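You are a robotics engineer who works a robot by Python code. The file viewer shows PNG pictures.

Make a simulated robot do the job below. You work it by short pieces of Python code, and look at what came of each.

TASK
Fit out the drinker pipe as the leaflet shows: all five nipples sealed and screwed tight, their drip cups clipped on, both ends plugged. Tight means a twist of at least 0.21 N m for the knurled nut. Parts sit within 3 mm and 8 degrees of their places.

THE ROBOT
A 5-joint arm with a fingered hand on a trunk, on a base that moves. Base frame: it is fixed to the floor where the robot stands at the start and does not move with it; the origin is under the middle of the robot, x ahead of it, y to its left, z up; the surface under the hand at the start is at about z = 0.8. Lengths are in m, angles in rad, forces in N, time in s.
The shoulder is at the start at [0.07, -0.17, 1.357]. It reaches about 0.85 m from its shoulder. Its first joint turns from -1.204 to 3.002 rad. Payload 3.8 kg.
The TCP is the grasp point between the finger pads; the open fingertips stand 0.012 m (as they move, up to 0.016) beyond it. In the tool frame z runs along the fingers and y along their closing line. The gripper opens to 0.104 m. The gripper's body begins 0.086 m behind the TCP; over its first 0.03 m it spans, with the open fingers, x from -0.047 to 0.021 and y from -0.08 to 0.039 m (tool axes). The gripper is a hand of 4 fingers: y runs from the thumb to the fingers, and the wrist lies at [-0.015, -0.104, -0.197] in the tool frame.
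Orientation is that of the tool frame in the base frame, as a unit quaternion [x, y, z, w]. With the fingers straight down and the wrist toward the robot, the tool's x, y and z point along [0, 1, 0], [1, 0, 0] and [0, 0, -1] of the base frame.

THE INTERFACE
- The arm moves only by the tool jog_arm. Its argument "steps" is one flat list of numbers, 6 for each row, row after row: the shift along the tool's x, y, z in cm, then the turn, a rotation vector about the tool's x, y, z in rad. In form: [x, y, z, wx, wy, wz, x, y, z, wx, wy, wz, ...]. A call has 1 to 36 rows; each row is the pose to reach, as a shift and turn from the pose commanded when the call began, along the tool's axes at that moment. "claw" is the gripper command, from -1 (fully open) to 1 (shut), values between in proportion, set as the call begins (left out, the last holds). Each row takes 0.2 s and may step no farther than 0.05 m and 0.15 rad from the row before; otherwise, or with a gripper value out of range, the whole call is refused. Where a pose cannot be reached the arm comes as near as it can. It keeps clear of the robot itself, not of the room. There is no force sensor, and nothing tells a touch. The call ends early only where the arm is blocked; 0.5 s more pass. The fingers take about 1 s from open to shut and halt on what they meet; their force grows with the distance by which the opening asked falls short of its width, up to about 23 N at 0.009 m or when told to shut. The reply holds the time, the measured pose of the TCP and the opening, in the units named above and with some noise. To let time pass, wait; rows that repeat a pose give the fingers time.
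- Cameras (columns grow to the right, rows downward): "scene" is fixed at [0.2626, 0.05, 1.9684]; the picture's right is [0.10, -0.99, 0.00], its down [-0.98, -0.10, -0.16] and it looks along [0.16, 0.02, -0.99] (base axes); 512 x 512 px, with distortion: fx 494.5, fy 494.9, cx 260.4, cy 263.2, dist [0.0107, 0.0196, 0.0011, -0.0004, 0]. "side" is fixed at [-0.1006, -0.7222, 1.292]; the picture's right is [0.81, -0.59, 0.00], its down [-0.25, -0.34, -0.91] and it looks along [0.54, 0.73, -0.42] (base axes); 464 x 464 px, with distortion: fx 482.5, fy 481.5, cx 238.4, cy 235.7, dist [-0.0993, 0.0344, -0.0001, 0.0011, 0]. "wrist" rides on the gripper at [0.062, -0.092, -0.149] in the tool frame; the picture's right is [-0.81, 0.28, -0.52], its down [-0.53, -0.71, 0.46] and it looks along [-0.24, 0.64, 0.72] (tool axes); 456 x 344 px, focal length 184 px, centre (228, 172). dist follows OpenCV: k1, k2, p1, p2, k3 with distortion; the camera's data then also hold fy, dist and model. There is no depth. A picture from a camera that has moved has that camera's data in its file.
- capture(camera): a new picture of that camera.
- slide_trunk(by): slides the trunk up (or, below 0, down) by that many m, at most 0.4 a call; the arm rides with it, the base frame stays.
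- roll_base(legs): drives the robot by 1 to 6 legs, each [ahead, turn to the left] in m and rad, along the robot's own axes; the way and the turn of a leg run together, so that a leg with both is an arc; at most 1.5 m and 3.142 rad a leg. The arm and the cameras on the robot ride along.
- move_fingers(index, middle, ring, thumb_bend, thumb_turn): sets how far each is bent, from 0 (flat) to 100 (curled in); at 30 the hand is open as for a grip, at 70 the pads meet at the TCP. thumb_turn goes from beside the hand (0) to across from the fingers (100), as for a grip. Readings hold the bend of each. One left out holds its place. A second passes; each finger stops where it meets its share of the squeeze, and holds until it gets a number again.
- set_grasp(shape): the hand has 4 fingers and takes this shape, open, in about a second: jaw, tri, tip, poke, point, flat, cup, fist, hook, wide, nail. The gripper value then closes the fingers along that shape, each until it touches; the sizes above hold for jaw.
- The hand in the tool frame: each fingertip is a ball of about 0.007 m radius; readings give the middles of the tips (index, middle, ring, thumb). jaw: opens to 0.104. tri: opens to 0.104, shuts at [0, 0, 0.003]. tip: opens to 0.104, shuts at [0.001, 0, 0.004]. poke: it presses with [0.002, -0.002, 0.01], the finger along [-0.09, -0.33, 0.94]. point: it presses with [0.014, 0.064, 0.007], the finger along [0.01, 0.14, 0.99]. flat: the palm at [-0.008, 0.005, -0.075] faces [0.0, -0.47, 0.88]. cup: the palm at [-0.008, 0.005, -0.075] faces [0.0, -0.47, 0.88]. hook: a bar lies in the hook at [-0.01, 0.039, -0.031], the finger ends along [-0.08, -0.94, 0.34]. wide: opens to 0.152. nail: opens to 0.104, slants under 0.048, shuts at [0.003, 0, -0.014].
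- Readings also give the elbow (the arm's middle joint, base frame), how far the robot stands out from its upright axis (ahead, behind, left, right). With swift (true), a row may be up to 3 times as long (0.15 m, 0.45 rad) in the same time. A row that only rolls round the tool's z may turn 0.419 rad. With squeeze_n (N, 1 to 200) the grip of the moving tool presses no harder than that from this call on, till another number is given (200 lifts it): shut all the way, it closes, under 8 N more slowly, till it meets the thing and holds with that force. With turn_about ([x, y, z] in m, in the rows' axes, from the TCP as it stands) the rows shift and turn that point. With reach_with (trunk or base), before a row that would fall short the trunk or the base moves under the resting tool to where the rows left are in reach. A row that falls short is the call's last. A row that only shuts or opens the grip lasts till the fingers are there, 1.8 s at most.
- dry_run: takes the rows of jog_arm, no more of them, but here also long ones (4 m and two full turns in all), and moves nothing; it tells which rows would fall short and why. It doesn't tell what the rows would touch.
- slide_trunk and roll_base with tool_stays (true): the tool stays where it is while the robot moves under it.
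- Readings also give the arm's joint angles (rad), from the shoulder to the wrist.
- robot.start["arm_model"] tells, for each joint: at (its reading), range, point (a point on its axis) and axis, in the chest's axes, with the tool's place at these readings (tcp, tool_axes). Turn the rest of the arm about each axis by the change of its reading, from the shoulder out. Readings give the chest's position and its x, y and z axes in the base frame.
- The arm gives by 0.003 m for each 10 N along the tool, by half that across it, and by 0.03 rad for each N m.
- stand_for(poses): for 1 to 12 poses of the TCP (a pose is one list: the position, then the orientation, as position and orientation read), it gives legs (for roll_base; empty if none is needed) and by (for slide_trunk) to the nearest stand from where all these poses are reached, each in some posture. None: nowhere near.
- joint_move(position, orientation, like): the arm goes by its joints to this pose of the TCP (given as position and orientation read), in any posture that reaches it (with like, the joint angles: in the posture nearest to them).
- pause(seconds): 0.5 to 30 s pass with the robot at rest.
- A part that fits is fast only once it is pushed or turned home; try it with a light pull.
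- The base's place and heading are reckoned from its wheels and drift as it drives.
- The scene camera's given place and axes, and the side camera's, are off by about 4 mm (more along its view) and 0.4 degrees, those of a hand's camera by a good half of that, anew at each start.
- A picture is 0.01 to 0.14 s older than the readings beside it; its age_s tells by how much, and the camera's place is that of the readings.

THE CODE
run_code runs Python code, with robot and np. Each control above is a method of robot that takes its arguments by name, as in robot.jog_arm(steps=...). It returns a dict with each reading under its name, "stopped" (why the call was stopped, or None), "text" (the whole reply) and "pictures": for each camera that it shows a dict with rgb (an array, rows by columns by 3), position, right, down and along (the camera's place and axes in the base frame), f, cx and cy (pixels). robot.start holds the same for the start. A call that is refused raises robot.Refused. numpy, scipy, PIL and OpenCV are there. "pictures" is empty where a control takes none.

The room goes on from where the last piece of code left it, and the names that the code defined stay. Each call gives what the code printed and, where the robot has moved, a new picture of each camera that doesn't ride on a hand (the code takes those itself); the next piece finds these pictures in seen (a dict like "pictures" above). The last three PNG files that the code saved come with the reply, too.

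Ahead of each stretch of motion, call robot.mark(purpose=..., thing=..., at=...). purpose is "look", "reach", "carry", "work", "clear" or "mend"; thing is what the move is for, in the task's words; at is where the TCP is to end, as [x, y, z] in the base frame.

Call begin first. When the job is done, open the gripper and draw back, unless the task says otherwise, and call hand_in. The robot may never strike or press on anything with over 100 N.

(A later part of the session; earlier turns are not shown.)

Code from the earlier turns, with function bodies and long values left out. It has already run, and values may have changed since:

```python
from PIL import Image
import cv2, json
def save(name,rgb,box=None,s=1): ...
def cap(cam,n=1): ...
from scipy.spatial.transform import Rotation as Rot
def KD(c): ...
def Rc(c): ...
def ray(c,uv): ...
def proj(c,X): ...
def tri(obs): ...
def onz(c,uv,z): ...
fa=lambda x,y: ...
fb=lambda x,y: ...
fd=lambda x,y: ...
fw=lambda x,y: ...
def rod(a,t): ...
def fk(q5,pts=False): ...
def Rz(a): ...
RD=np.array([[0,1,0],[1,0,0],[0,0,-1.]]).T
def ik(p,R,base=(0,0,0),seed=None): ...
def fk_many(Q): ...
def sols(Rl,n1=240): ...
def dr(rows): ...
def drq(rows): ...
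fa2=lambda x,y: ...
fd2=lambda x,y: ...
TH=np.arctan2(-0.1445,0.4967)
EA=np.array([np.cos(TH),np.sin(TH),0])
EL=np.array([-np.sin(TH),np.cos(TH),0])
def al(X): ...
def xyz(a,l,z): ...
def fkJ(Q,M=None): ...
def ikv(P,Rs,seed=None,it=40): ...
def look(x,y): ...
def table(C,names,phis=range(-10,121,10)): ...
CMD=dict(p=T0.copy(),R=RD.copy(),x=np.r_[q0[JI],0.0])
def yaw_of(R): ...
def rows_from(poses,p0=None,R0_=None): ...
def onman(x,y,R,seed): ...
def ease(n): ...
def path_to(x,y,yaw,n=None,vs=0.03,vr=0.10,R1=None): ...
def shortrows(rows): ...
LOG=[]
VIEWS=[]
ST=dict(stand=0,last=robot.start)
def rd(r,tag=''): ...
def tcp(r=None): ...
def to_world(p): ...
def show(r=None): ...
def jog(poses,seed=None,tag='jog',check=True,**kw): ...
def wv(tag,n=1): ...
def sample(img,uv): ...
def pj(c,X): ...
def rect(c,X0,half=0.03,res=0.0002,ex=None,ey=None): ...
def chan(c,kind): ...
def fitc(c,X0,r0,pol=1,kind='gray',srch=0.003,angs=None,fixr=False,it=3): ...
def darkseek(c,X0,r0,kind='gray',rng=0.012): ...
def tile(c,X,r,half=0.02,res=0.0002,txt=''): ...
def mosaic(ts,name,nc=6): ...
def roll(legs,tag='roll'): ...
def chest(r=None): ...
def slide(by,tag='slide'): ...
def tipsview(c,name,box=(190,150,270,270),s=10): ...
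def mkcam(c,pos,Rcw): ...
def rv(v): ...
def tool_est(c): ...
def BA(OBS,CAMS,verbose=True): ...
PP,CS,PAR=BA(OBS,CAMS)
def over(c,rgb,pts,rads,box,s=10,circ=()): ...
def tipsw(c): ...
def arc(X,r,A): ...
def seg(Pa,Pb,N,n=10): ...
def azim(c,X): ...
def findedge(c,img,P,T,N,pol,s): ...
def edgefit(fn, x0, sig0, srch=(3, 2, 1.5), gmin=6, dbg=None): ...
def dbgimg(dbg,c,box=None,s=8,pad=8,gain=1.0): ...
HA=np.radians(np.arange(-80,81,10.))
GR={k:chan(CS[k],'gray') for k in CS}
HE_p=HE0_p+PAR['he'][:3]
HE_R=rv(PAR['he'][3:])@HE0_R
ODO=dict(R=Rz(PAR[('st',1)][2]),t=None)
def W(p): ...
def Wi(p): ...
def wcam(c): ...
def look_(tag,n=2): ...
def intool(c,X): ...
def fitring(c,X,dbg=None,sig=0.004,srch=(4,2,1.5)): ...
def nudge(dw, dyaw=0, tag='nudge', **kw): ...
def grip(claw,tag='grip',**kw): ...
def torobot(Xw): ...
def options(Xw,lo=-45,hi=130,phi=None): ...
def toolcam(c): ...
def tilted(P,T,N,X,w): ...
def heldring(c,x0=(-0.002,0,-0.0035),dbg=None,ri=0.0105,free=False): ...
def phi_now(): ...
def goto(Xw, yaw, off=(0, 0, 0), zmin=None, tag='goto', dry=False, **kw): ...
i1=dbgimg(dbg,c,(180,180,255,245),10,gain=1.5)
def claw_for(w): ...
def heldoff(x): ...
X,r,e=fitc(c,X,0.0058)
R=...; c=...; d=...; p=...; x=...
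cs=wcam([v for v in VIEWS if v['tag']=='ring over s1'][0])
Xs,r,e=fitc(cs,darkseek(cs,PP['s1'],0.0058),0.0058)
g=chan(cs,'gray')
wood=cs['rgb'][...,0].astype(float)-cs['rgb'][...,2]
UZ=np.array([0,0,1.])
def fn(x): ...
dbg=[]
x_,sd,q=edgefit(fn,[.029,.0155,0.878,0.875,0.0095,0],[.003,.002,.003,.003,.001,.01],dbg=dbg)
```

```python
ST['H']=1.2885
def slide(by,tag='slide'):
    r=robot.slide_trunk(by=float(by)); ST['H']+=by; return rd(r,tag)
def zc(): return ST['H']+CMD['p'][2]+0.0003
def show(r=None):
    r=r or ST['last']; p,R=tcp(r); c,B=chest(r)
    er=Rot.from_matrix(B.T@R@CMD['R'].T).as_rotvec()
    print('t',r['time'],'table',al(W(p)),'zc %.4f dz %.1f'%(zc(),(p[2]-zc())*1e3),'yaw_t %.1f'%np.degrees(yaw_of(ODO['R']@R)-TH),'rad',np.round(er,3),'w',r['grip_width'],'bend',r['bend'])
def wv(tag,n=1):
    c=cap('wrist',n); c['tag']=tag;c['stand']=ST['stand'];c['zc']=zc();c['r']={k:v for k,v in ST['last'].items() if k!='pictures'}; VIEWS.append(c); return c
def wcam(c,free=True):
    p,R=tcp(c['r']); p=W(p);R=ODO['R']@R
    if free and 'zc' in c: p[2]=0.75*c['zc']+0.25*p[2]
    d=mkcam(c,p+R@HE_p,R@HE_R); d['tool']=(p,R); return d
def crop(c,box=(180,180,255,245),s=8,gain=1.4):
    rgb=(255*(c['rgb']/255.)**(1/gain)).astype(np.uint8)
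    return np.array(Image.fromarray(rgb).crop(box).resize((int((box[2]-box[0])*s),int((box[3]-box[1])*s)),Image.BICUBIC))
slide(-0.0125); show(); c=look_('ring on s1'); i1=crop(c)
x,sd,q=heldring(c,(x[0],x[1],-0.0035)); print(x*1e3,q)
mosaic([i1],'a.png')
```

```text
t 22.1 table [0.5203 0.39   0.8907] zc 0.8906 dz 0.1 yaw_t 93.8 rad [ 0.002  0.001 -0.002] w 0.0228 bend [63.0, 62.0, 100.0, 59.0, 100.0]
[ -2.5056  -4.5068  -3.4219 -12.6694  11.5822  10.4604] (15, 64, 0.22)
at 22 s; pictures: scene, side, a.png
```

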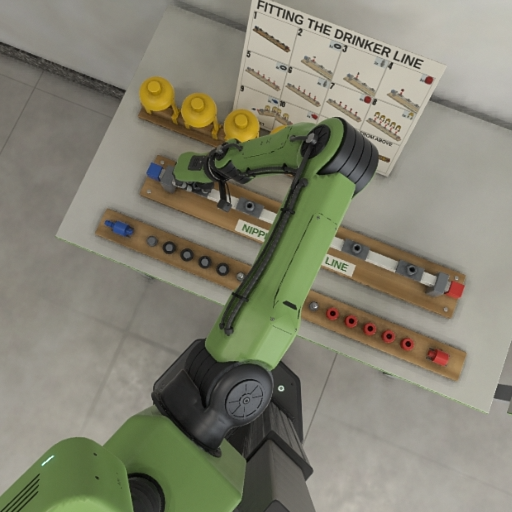

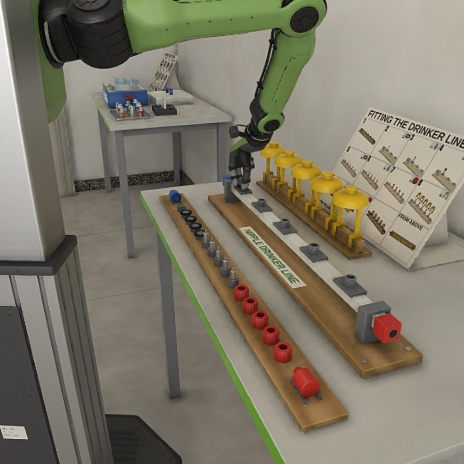

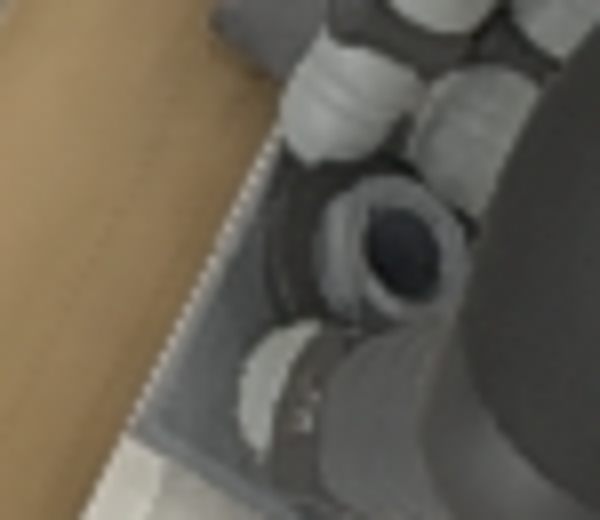

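```python
robot.mark(purpose='clear',thing='sealing ring 1',at=[float(v) for v in tcp()[0]+[0,0,0.1]])
grip(claw_for(0.040)); show()
c=look_('ring released'); i1=crop(c)
LRK=[0.4513-0.04587*k for k in range(15)]
def rackpt(k,z): return xyz(0.374-0.0008*k/14,LRK[k],z)
options(rackpt(5,0.84))
slide(0.105); show(); c=look_('after ring 1',4); i2=crop(c,(150,200,225,265))
dbg=[];X,q=fitring(c,np.r_[fitc(c,darkseek(c,PP['s1'],0.0058),0.0058)[0][:2],0.880],dbg); print(al(X),q)
mosaic([i1,i2,dbgimg(dbg,c,s=12,gain=1.5)],'a.png')
```

```text
t 23.5 table [0.5203 0.3896 0.8905] zc 0.8906 dz -0.1 yaw_t 93.8 rad [ 0.001  0.001 -0.002] w 0.0404 bend [54.0, 55.0, 95.0, 54.0, 100.0]
robot xy [ 0.2124 -0.3216] phi 69 -15:0.787 -10:0.634 -5:0.570 0:0.541 5:0.526 10:0.516 15:0.509 20:0.503 25:0.499
t 25.3 table [0.5197 0.3889 0.9942] zc 0.9956 dz -1.4 yaw_t 93.8 rad [ 0.001  0.001 -0.002] w 0.0405 bend [54.0, 55.0, 95.0, 54.0, 100.0]
[0.5235 0.3893 0.88  ] (29, 34, 0.15)
at 25 s; pictures: scene, side, a.png
```

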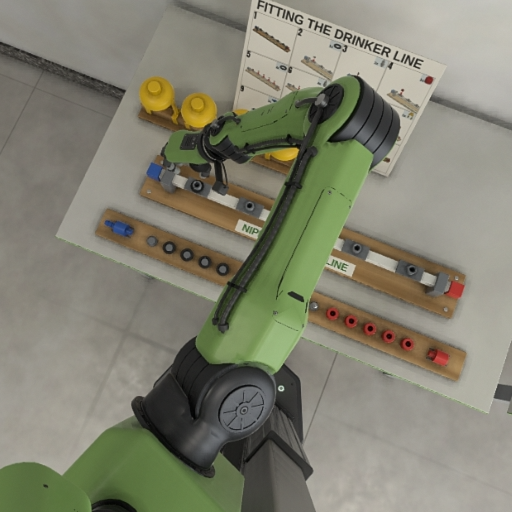

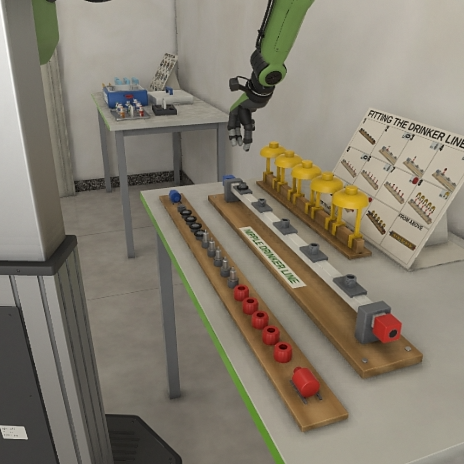

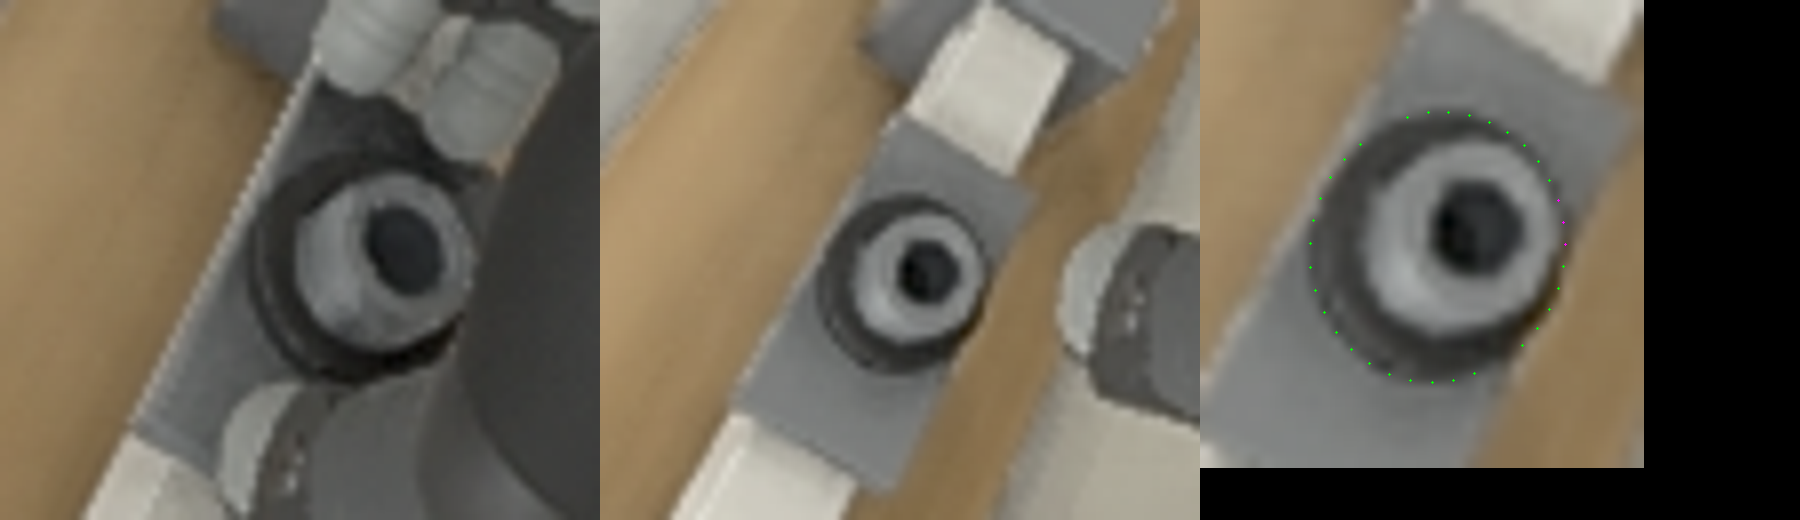

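```python
ca=wcam([v for v in VIEWS if v['tag']=='ring released'][-1]); cb=c
Xa=fitc(ca,darkseek(ca,PP['s1'],0.0058),0.0058)[0]; Xb=fitc(cb,darkseek(cb,PP['s1'],0.0058),0.0058)[0]
def ringon(views,dbg=None):
    def fn(x):
        out=[]
        for cc,Xh in views:
            Y=np.r_[Xh[:2]+x[:2],x[2]]; az=azim(cc,Y); g=chan(cc,'gray')
            out+=[(cc,g,*arc(Y+[0,0,0.00175],0.0153,az+np.pi+HA),1),(cc,g,*arc(Y-[0,0,0.00175],0.0153,az+HA),1)]
        return out
    return edgefit(fn,[0,0,0.880],[.0007,.0007,.004],dbg=dbg)
print(ringon([(ca,Xa),(cb,Xb)]))
robot.mark(purpose='reach',thing='nipple 1',at=[float(v) for v in Wi(rackpt(5,0.84))])
goto(rackpt(5,0.84),20,zmin=0.87,claw=claw_for(0.03)); show()
c=look_('over p1',4); D=cap('side',4)
mosaic([crop(c,(110,150,280,344),5,1.3),crop(D,(190,215,250,300),11,1.3)],'a.png')
```

```text
(array([-0.0004,  0.0005,  0.8821]), array([0.0003, 0.0002, 0.0007]), (44, 68, 0.2))
goto rows 10 margin 0.09 z min 0.877 end 0.877
t 27.9 table [0.3718 0.2215 0.8774] zc 0.8785 dz -1.1 yaw_t 88.7 rad [ 0.     0.002 -0.003] w 0.0303 bend [58.0, 59.0, 95.0, 58.0, 100.0]
at 28 s; pictures: scene, side, a.png
```

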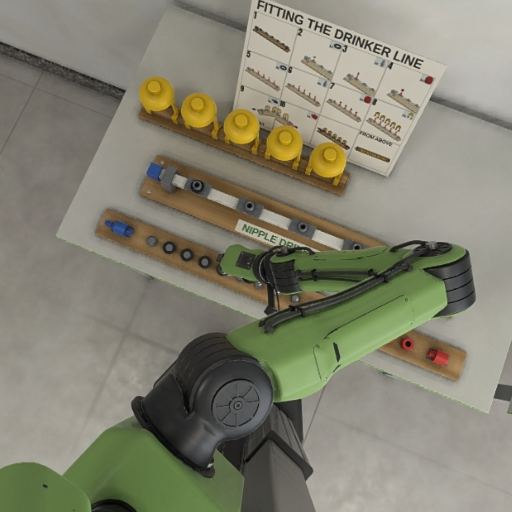

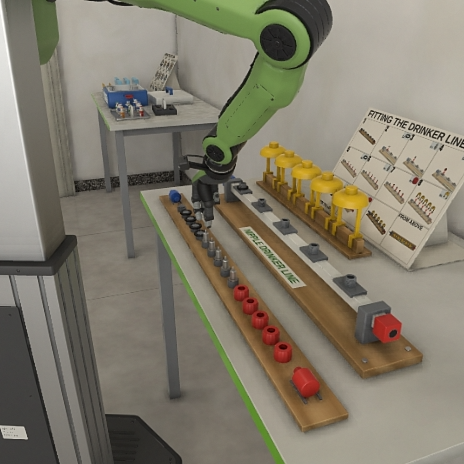

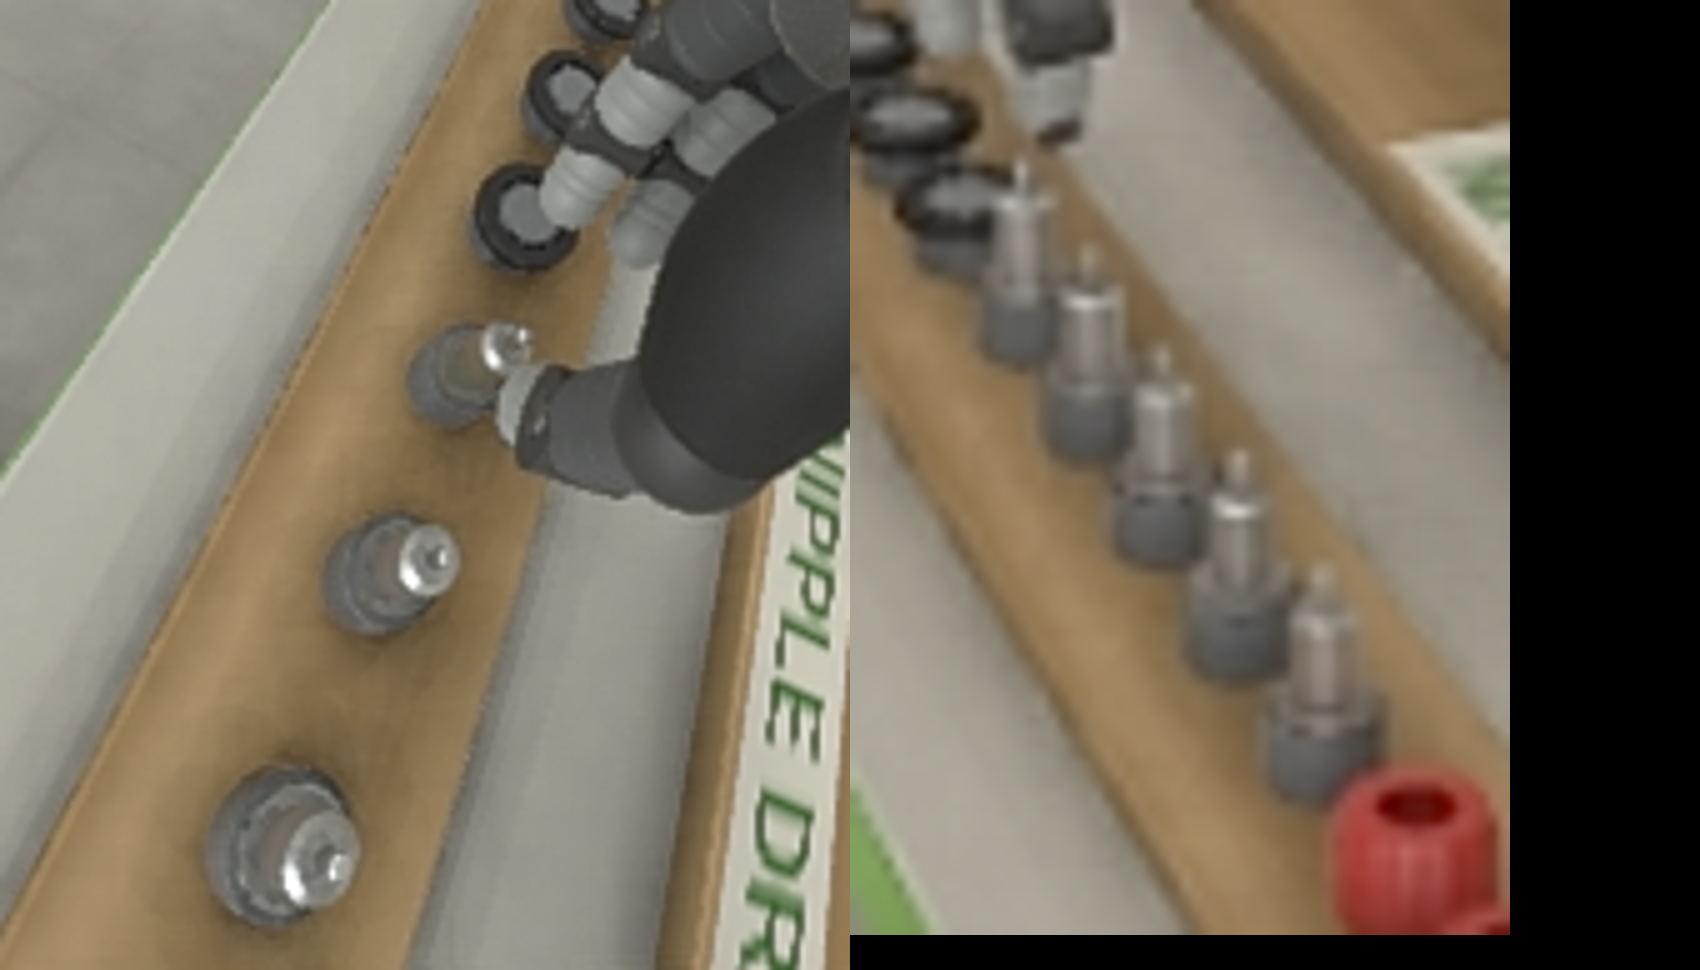

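```python
Dc=dict(CS['D']); Dc['rgb']=cap('side',12)['rgb']
def vrect(c,X,hw=0.02,z0=0.80,z1=0.865,res=0.0001):
    az=azim(c,X); ex=np.array([-np.sin(az),np.cos(az),0]); gx_=np.arange(-hw,hw,res); gz=np.arange(z1,z0,-res)
    P=np.r_[X[:2],0]+gx_[None,:,None]*ex+gz[:,None,None]*UZ; uv=pj(c,P).astype(np.float32)
    im=cv2.remap(c['rgb'],uv[...,0],uv[...,1],cv2.INTER_CUBIC)
    for z in np.arange(np.ceil(z0*200)/200,z1,0.005):
        y=int((z1-z)/res); cv2.line(im,(0,y),(12,y),(0,255,0),1); cv2.putText(im,f'{z*1e3:.0f}',(14,y+4),0,0.4,(0,255,0),1)
    for xx in np.arange(-0.015,0.0151,0.005): cv2.line(im,(int((xx+hw)/res),0),(int((xx+hw)/res),12),(0,255,0),1)
    return im
D0c=dict(CS['D']); W1c=CS['W1']
mosaic([vrect(Dc,rackpt(9,0)),vrect(Dc,rackpt(8,0)),vrect(Dc,rackpt(14,0)),vrect(Dc,PP['s5'],z0=0.85,z1=0.915),vrect(Dc,PP['s1'],z0=0.85,z1=0.915),vrect(W1c,PP['n5']),vrect(W1c,PP['s3'],z0=0.85,z1=0.915),vrect(c,rackpt(6,0))],'a.png',4)
gD=chan(Dc,'gray'); wD=Dc['rgb'][...,0].astype(float)-Dc['rgb'][...,2]
def fn(x):
    hl,hw,zt,zb=x[:4]; out=[]
    for cc,gg,ww,ks in ((Dc,gD,wD,('s3','s4','s5')),(CS['W0'],GR['W0'],None,('s3','s4','s5')),(CS['S'],GR['S'],None,('s2','s3','s4','s5'))):
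        for k in ks:
            C_=np.r_[PP[k][:2],0]; P=lambda a,l,z:C_+a*EA+l*EL+z*UZ; v=cc['position']-PP[k]
            for sg in (1,-1):
                out.append((cc,gg,*seg(P(-.008,sg*hl,zb if sg*(v@EL)>hl else zt),P(.008,sg*hl,zb if sg*(v@EL)>hl else zt),sg*EL,6),1))
                z=zb if sg*(v@EA)>hw else zt
                out.append((cc,gg,*seg(P(sg*hw,-hl*.9,z),P(sg*hw,hl*.9,z),sg*EA,10),1))
    return out
dbg=[];x_,sd,q=edgefit(fn,[.030,.0155,0.879,0.876],[.003,.002,.003,.003],dbg=dbg); print(x_,sd,q)
mosaic([dbgimg(dbg,Dc,s=8,gain=1.3)],'b.png')
```

```text
[0.0292 0.0161 0.878  0.873 ] [0.0001 0.0001 0.0002 0.0002] (233, 320, 0.19)
at 28 s; pictures: a.png, b.png
```

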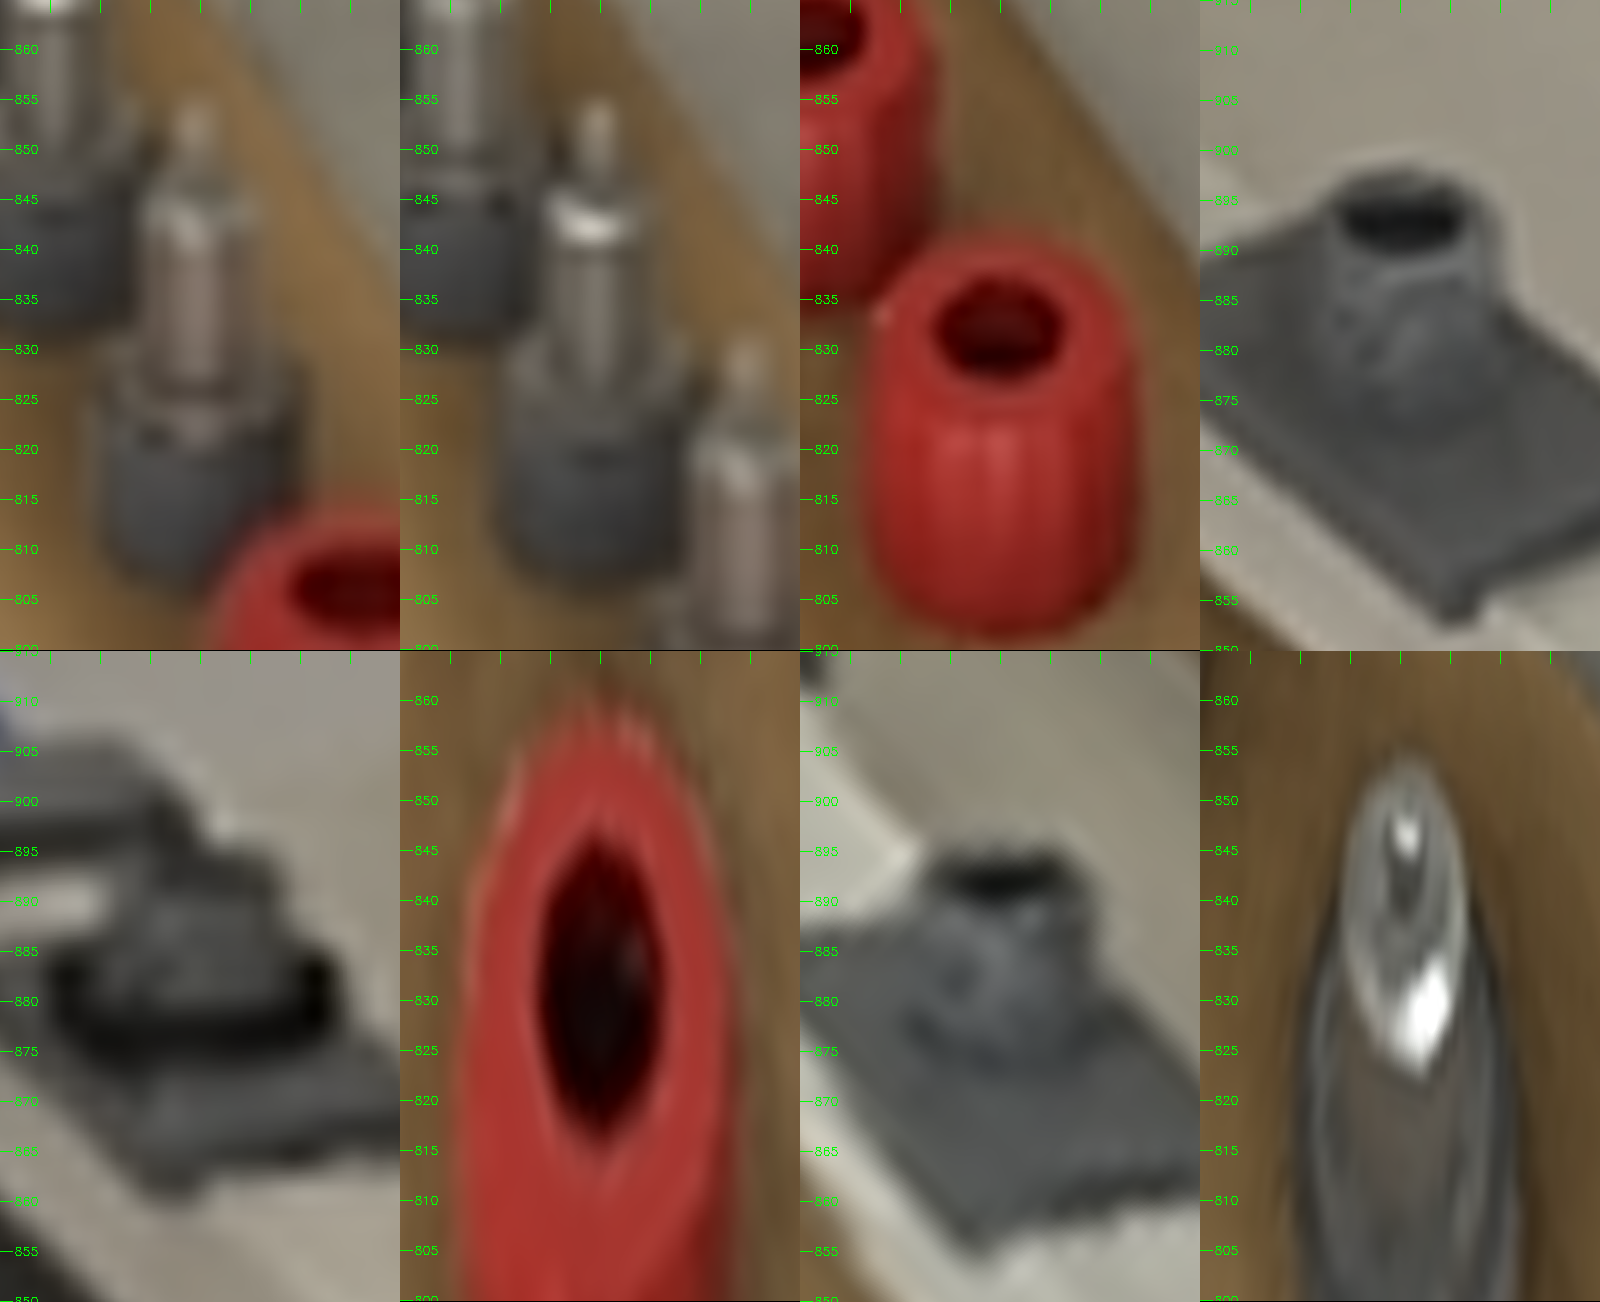

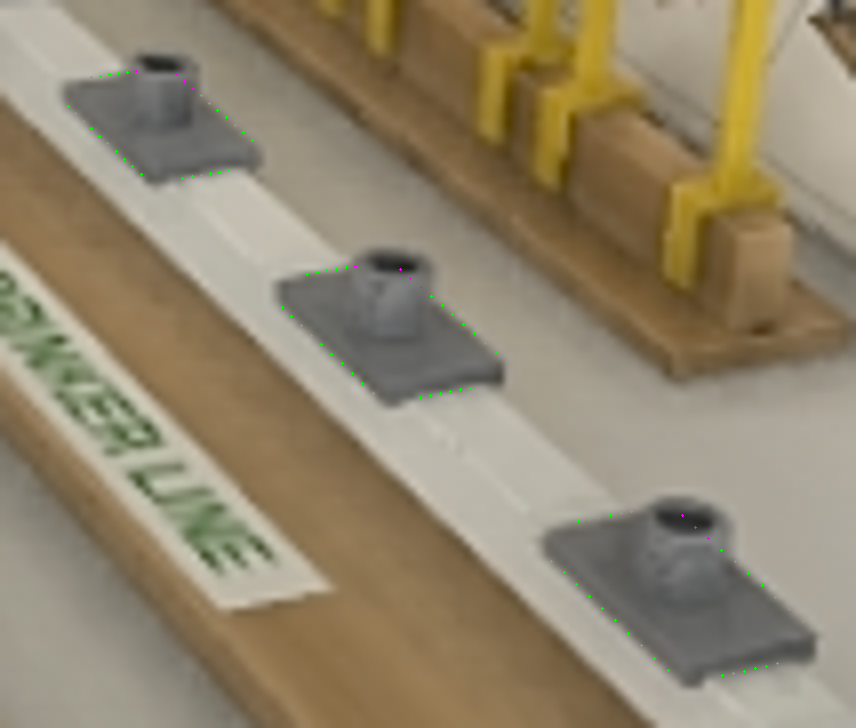

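```python
def sides(c,X,r,z0,z1,n=5):
    az=azim(c,X); D_=np.linalg.norm((c['position']-X)[:2]); al_=np.arccos(min(r/D_,1)); out=[]
    for sg in (1,-1):
        d=np.array([np.cos(az+sg*al_),np.sin(az+sg*al_),0]); B=np.r_[X[:2],0]+r*d
        out.append(seg(B+z0*UZ,B+z1*UZ,d,n))
    return out
def cat(*a): return tuple(np.vstack([t[i] for t in a]) for i in range(3))
def notwood(c):
    a=c['rgb'].astype(float); return 100*(a[...,0]-a[...,2])/(a.sum(2)/3+20)
H2=np.radians(np.arange(-80,81,16.))
def nipmodel(c,X,dims):
    rb,zt,rh,zh0=dims; az=azim(c,X); Z=lambda z:np.r_[X[:2],z]
    return cat(arc(Z(zt),rb,az+np.pi+H2),arc(Z(zh0),rh,az+H2),*sides(c,X,rh,zh0,0.824,4))
nw=notwood(c)
X0=[rackpt(k,0.84) for k in (5,6,7)]
def fn(x):
    return [(c,nw,*nipmodel(c,X+[x[0],x[1],0],x[2:6]),1) for X in X0]
dbg=[];x_,sd,q=edgefit(fn,[0,0,0.0055,0.845,0.010,0.8115],[.004,.004,.001,.002,.001,.002],dbg=dbg,srch=(5,3,2,1.5),gmin=5); print(x_*1e3,sd*1e3,q)
Xg,r,e=fitc(c,PP['g5']+np.r_[x_[:2],0],0.0085,-1,angs=np.degrees(TH)+np.arange(90,330,8)); print((Xg-PP['g5'])*1e3,r,e)
mosaic([dbgimg(dbg,c,s=8,gain=1.3)],'a.png')
```

```text
[ -1.4996  -1.104    6.0845 844.5359  10.974  813.4736] [0.1181 0.0601 0.1612 0.511  0.0675 0.4869] (68, 90, 0.2)
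[-2.2225 -0.9774  0.    ] 0.008443191223977877 0.11142394103667039
at 28 s; pictures: a.png
```

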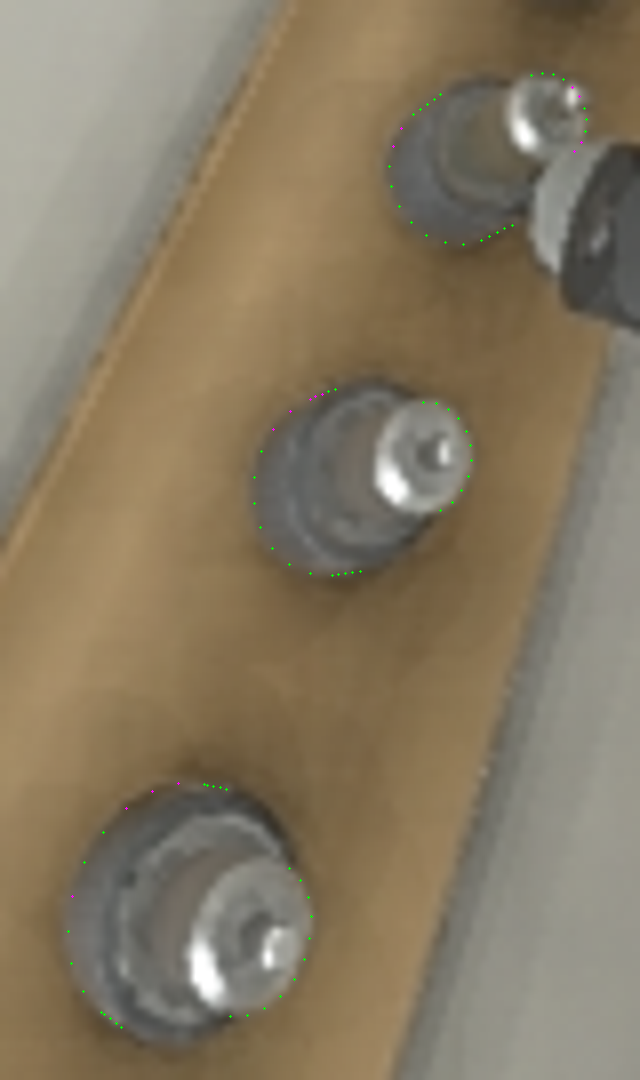

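```python
ZNT=0.845
for k in (5,6,7):
    X,r,e=fitc(c,rackpt(k,ZNT)+[-0.002,-0.001,0],0.0056,-1,srch=0.002); print((X-rackpt(k,ZNT))*1e3,r,e)
Xn=rackpt(5,0.838)+[-0.0019,-0.001,0]
GRIP_P=np.array([0.0004,0.0005,0.0033])
p,R=c['tool']; d=Xn-(p+R@GRIP_P); print(d*1e3)
if np.linalg.norm(d[:2])>0.0008: dz=nudge(d)
slide(0.8413-zc()); show()
c=look_('p1 down',3); X,r,e=fitc(c,c['tool'][0]+c['tool'][1]@GRIP_P+[0,0,0.007],0.0056,-1,srch=0.002); print(intool(c,X)*1e3,r,e)
mosaic([crop(c),tile(c,X,r,0.03,0.00012)],'a.png')
```

```text
[-1.7134 -1.384   0.    ] 0.005862094762990112 0.1207057884989533
[-1.7791 -0.9997  0.    ] 0.0060012648166060546 0.08807914152643542
[-1.7005 -0.8766  0.    ] 0.005959241100551911 0.08149158027598788
[  0.2778  -1.694  -36.8873]
t 30.0 table [0.3737 0.221  0.8411] zc 0.8413 dz -0.2 yaw_t 88.7 rad [ 0.001  0.003 -0.003] w 0.0303 bend [58.0, 59.0, 95.0, 58.0, 100.0]
[ 0.2283 -0.9244 -3.6971] 0.005975085462338812 0.1222400219950258
at 30 s; pictures: scene, side, a.png
```

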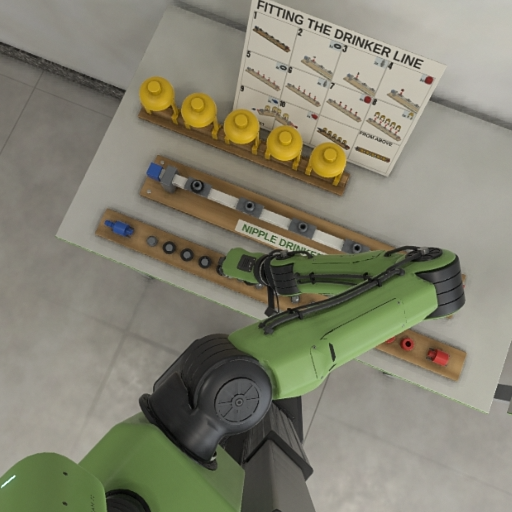

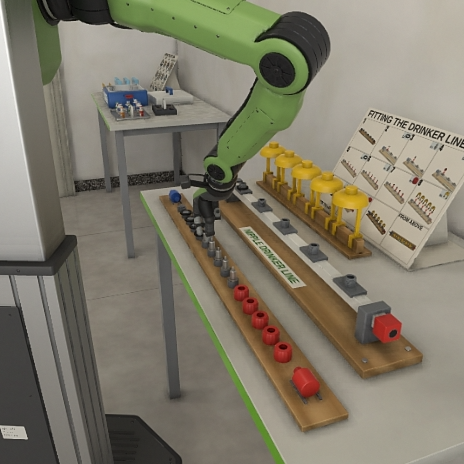

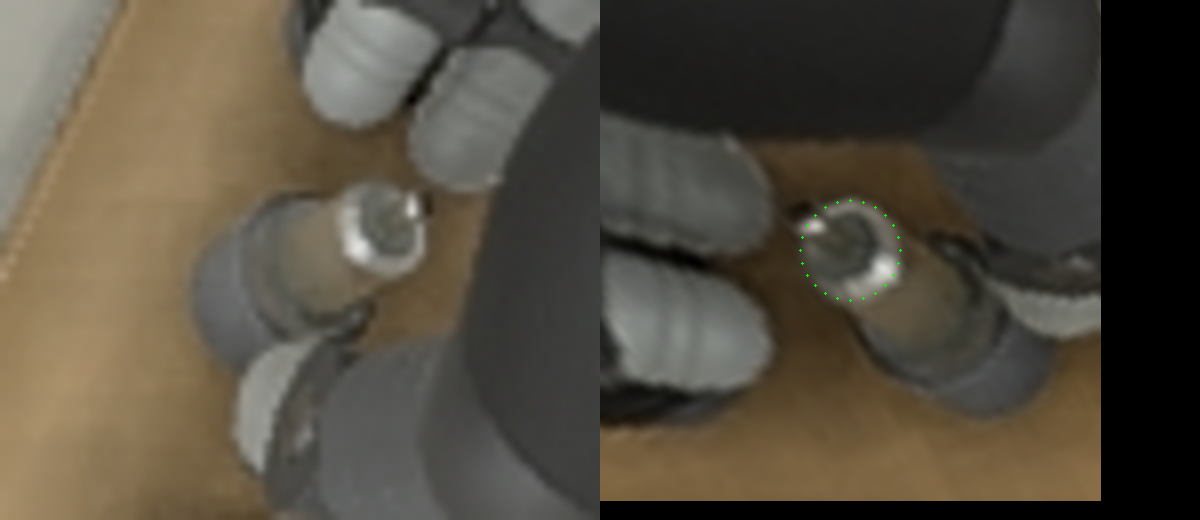

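```python
c_open=c
r=grip(1,squeeze_n=6); show(); print(r['fingertips'])
c1=look_('p1 shut',3)
robot.mark(purpose='carry',thing='nipple 1',at=[float(v) for v in Wi(PP['s1'])+[0,0,0.02]])
slide(0.035); show(); print(ST['last']['fingertips'])
c2=look_('p1 lifted',3); D=cap('side',6); Dc['rgb']=D['rgb']
mosaic([crop(c1),crop(c2),crop(D,(190,200,235,250),10)],'a.png')
```

```text
t 31.5 table [0.3738 0.2209 0.841 ] zc 0.8413 dz -0.3 yaw_t 88.7 rad [ 0.001  0.003 -0.003] w 0.0029 bend [69.0, 69.0, 96.0, 67.0, 100.0]
[[0.0084, 0.0044, 0.0038], [-0.0091, 0.0079, 0.0043], [-0.0252, -0.007, -0.0569], [-0.0004, -0.0121, 0.0028]]
t 32.4 table [0.3727 0.2188 0.877 ] zc 0.8763 dz 0.7 yaw_t 88.7 rad [ 0.003  0.004 -0.003] w 0.0031 bend [70.0, 69.0, 100.0, 67.0, 100.0]
[[0.0104, 0.005, 0.0042], [-0.0083, 0.0085, 0.0041], [-0.0252, -0.0055, -0.0622], [-0.0004, -0.0121, 0.0028]]
at 32 s; pictures: scene, side, a.png
```

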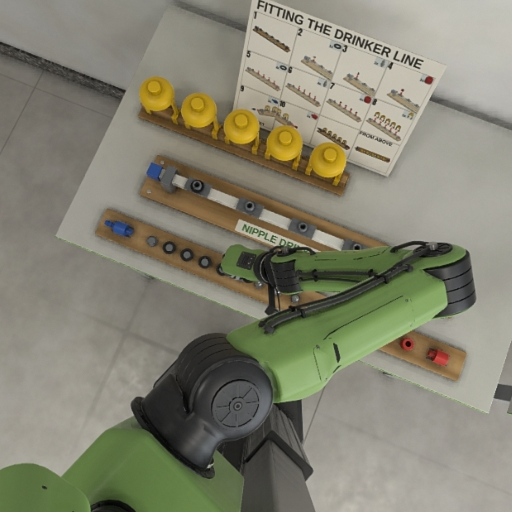

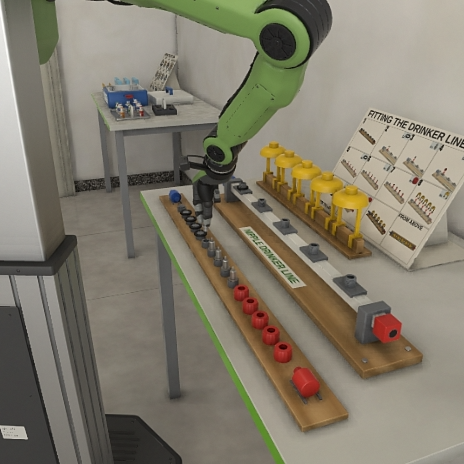

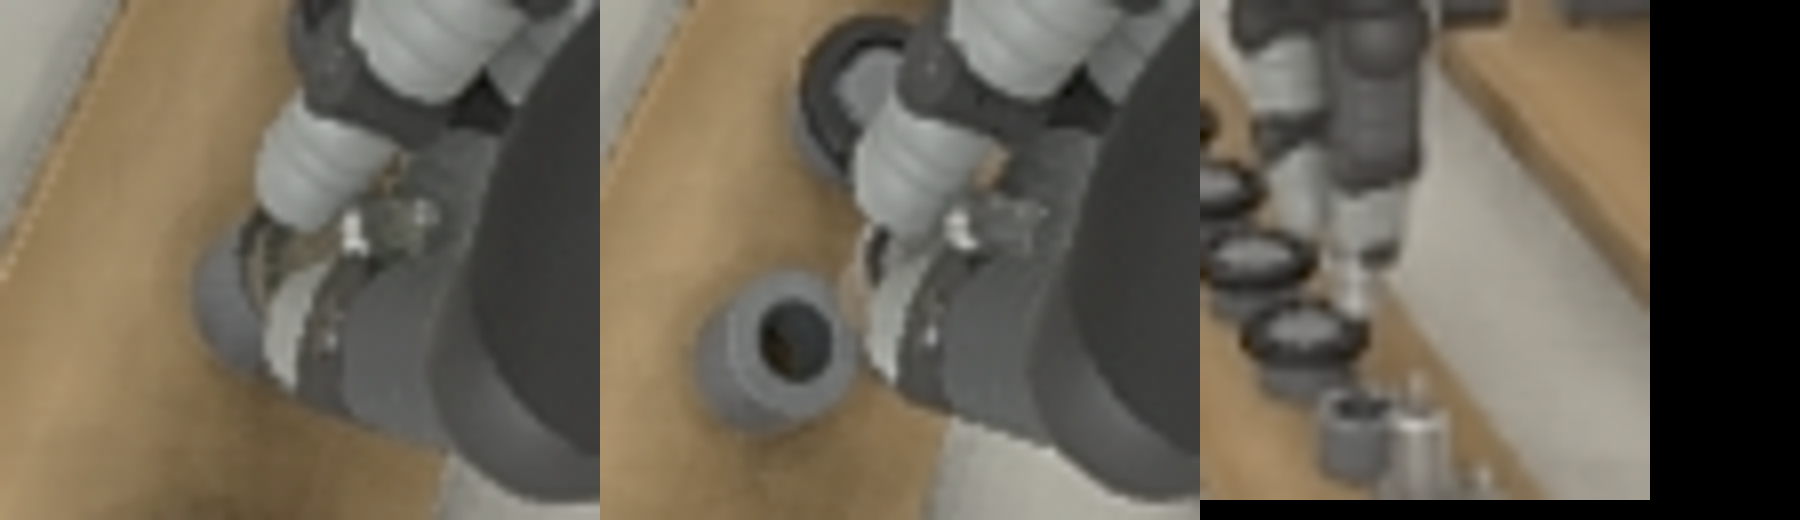

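```python
c2=look_('p1 lifted',16); Dc['rgb']=cap('side',24)['rgb']
def nipover(c,top,axis,box,s,gain=1.3,stem=0.012):
    im=crop(c,box,s,gain); f=lambda uv:(int((uv[0]+.5-box[0])*s),int((uv[1]+.5-box[1])*s))
    axis=np.array(axis,float)/np.linalg.norm(axis); u=np.cross(axis,[1,0,0]);u/=np.linalg.norm(u);v=np.cross(axis,u)
    for dz,r,col in ((0.009,0.0015,(255,0,255)),(0,0.006,(0,255,0)),(-0.018,0.009,(0,255,255)),(-0.020,0.009,(0,160,255)),(-0.020-stem,0.005,(255,255,0))):
        for a in np.radians(np.arange(0,360,12 if r>0.002 else 60)): cv2.circle(im,f(pj(c,top+dz*axis+r*(np.cos(a)*u+np.sin(a)*v))),1,col,-1)
    return im
t0=toolcam(c_open); top0=RD@np.array([0.0002,-0.0009,-0.0037]); bx=(200,195,245,235)
p,R=c2['tool']
mosaic([nipover(t0,top0,UZ,bx,14),nipover(toolcam(c1),top0,UZ,bx,14),nipover(toolcam(c2),top0,UZ,bx,14),crop(c2,bx,14,1.3),nipover(Dc,p+R@[0.0002,-0.0009,-0.0037],UZ,(192,205,222,237),18),crop(Dc,(192,205,222,237),18,1.0)],'a.png',3)
```

```text
at 32 s; pictures: a.png
```

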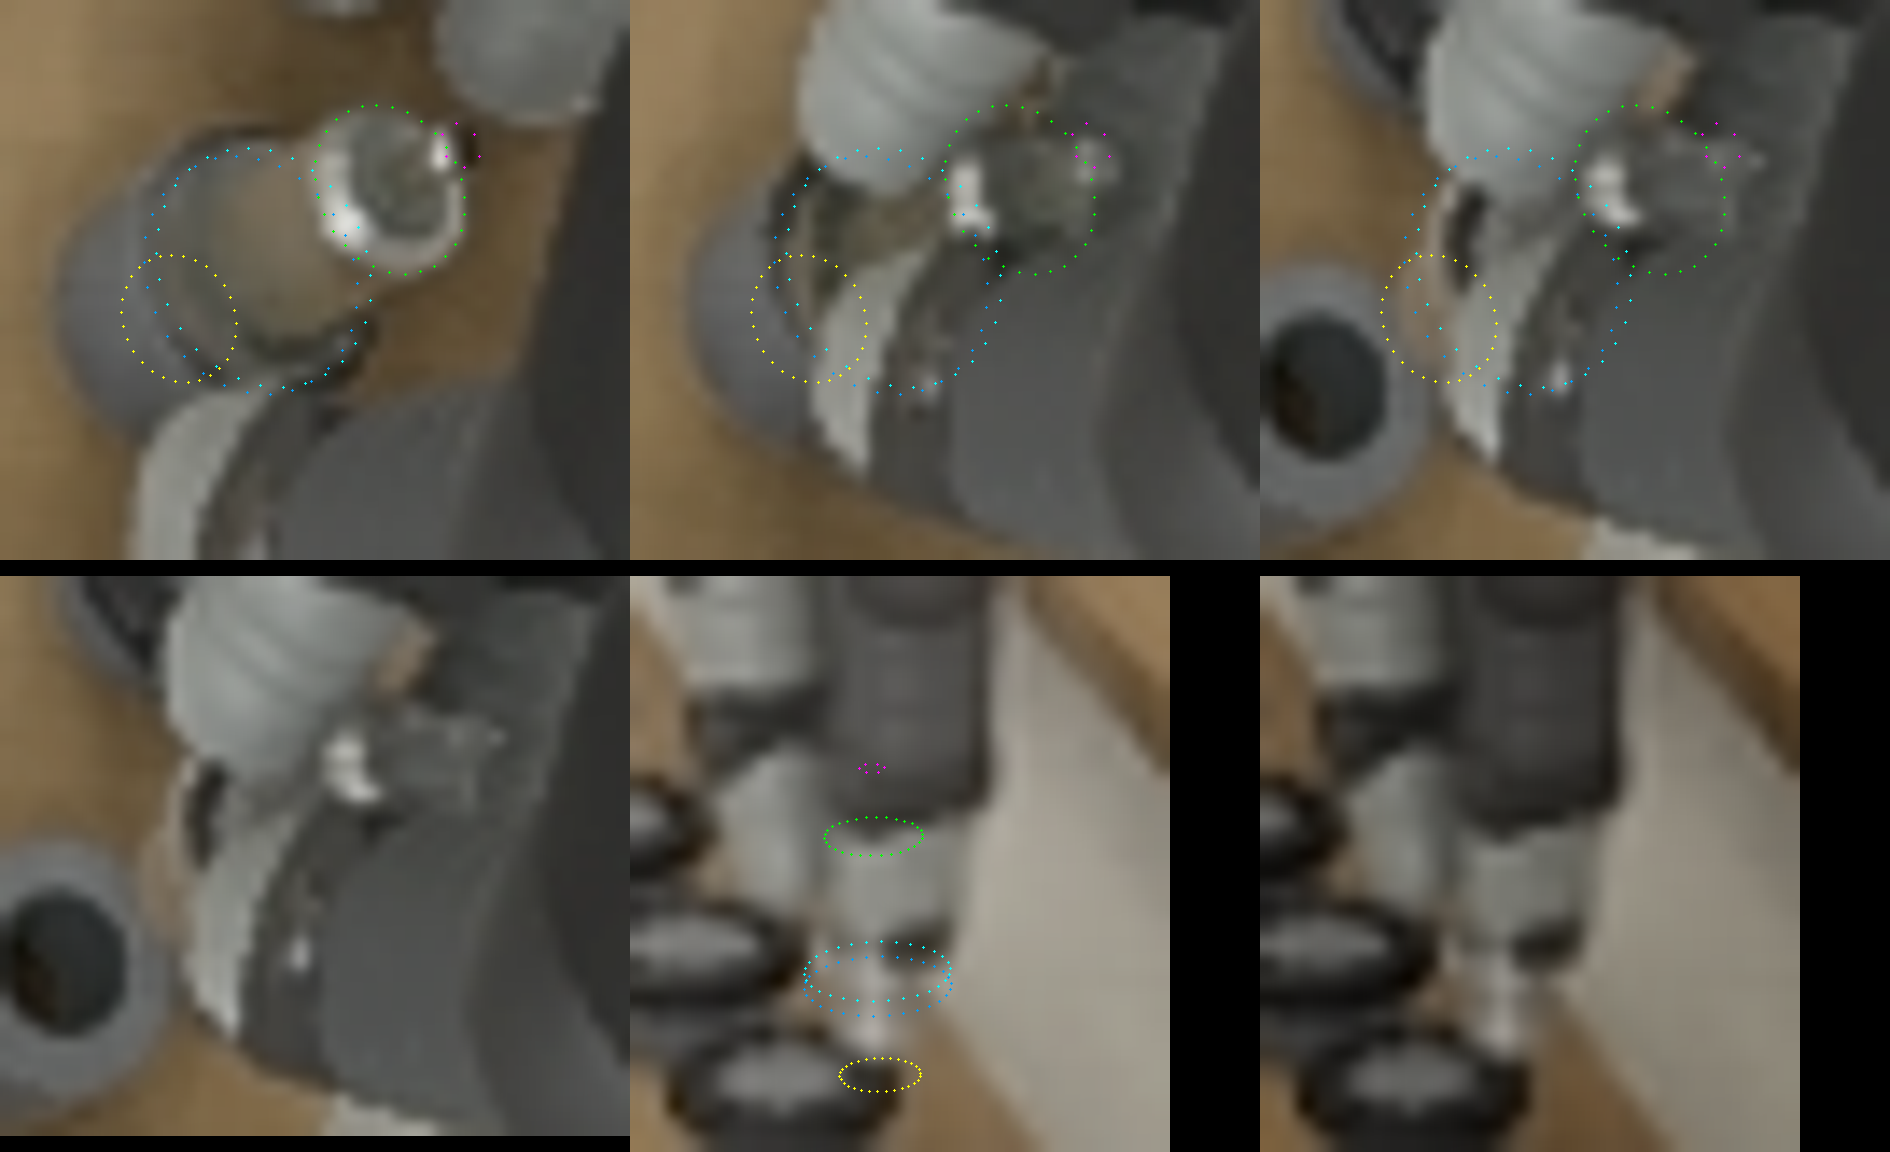

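```python
HP=np.array([-0.0003,-0.0003,0.0])
o,zs=goto(PP['s1'],20,HP,dry=True); print(np.round([[*al(W(to_world(p)))[:2],z] for (p,R),z in zip(o,zs)],3))
goto(PP['s1'],20,HP); slide(0.950-zc()); show(); print(ST['last']['fingertips'])
c=look_('p over s1',8); X=darkseek(c,PP['s1'],0.0058); X,r,e=fitc(c,X,0.0058); print(al(X),r,e,intool(c,X)*1e3)
Dc['rgb']=cap('side',16)['rgb']; p,R=c['tool']
mosaic([nipover(toolcam(c),top0,UZ,bx,14,stem=0.008),crop(c,(185,195,245,245),11,1.3),nipover(Dc,p+R@[0.0002,-0.0009,-0.0037],UZ,(225,155,257,195),14,stem=0.008)],'a.png',3)
```

```text
goto rows 10 margin 0.10 z min 0.883 end 0.995
[[0.382 0.23  0.883]
 [0.395 0.245 0.891]
 [0.411 0.263 0.902]
 [0.429 0.283 0.915]
 [0.448 0.305 0.929]
 [0.467 0.326 0.944]
 [0.485 0.346 0.959]
 [0.501 0.364 0.973]
 [0.514 0.379 0.986]
 [0.523 0.389 0.995]]
goto rows 10 margin 0.10 z min 0.883 end 0.995
t 36.1 table [0.5227 0.3897 0.9501] zc 0.9500 dz 0.1 yaw_t 88.8 rad [ 0.002  0.004 -0.002] w 0.0031 bend [70.0, 69.0, 100.0, 67.0, 100.0]
[[0.0104, 0.005, 0.0042], [-0.0083, 0.0085, 0.0041], [-0.0251, -0.0048, -0.063], [0.0007, -0.0116, 0.0027]]
[0.5227 0.3865 0.8928] 0.0056975036289343035 0.10016644398688941 [-0.2018 -3.0032 57.2442]
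at 36 s; pictures: scene, side, a.png
```

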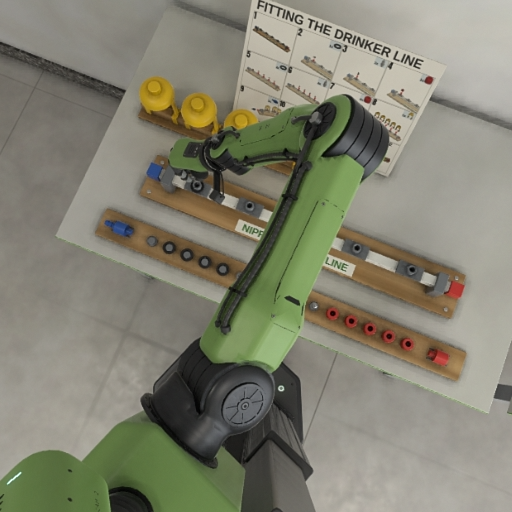

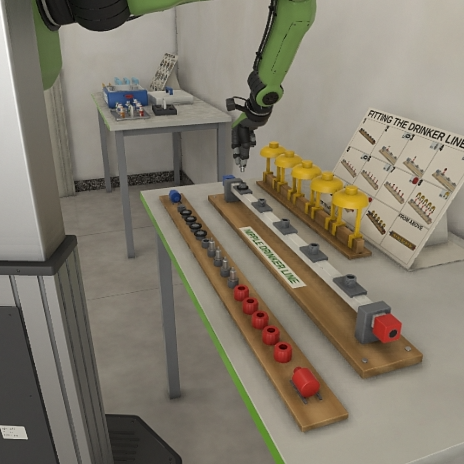

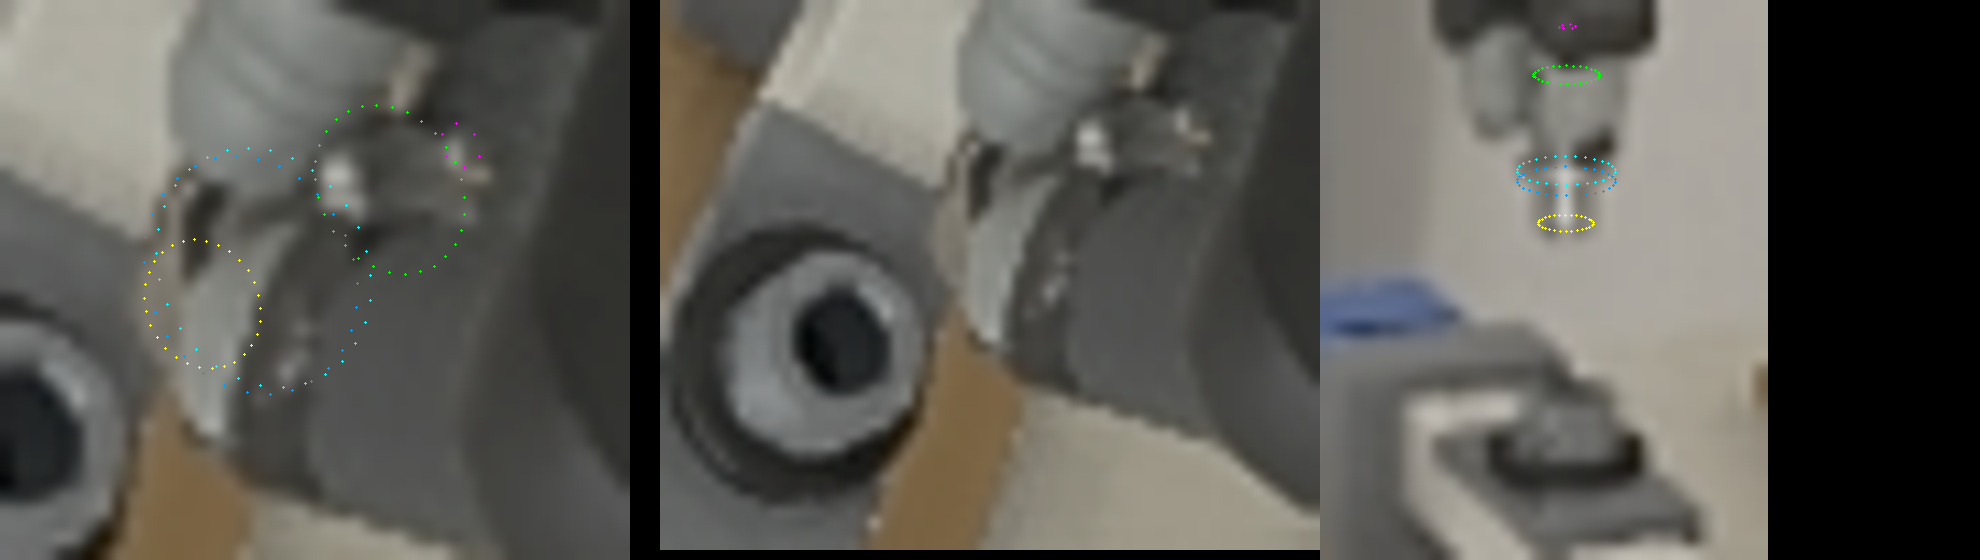

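```python
for z in (0.822,0.8245,0.827):
    X_,r,e=fitc(c2,darkseek(c2,rackpt(5,z),0.006),0.006); print(z,intool(c2,X_)*1e3,r)
HP=np.array([0.0,-0.0006,0.0])
p,R=c['tool']; d=X-(p+R@HP); nudge(d); 
c=look_('p over s1 b',3); X,r,e=fitc(c,darkseek(c,PP['s1'],0.0058),0.0058); print('hole in tool',intool(c,X)*1e3)
slide(0.924-zc()); show()
c=look_('p low s1',8); Dc['rgb']=cap('side',16)['rgb']; p,R=c['tool']
mosaic([crop(c,(185,195,245,245),11,1.3),vrect(Dc,PP['s1'],0.025,0.87,0.93)],'a.png',3)
```

```text
0.822 [-1.1066  1.4848 54.4677] 0.00620162746208214
0.8245 [-0.3536  0.3512 51.9733] 0.006125619436984623
0.827 [ 0.4186 -0.7937 49.4791] 0.006050348194523383
hole in tool [-0.0802  0.5014 54.8765]
t 37.9 table [0.523  0.3891 0.9245] zc 0.9240 dz 0.5 yaw_t 88.7 rad [ 0.003  0.004 -0.003] w 0.0031 bend [70.0, 70.0, 100.0, 67.0, 100.0]
at 38 s; pictures: scene, side, a.png
```

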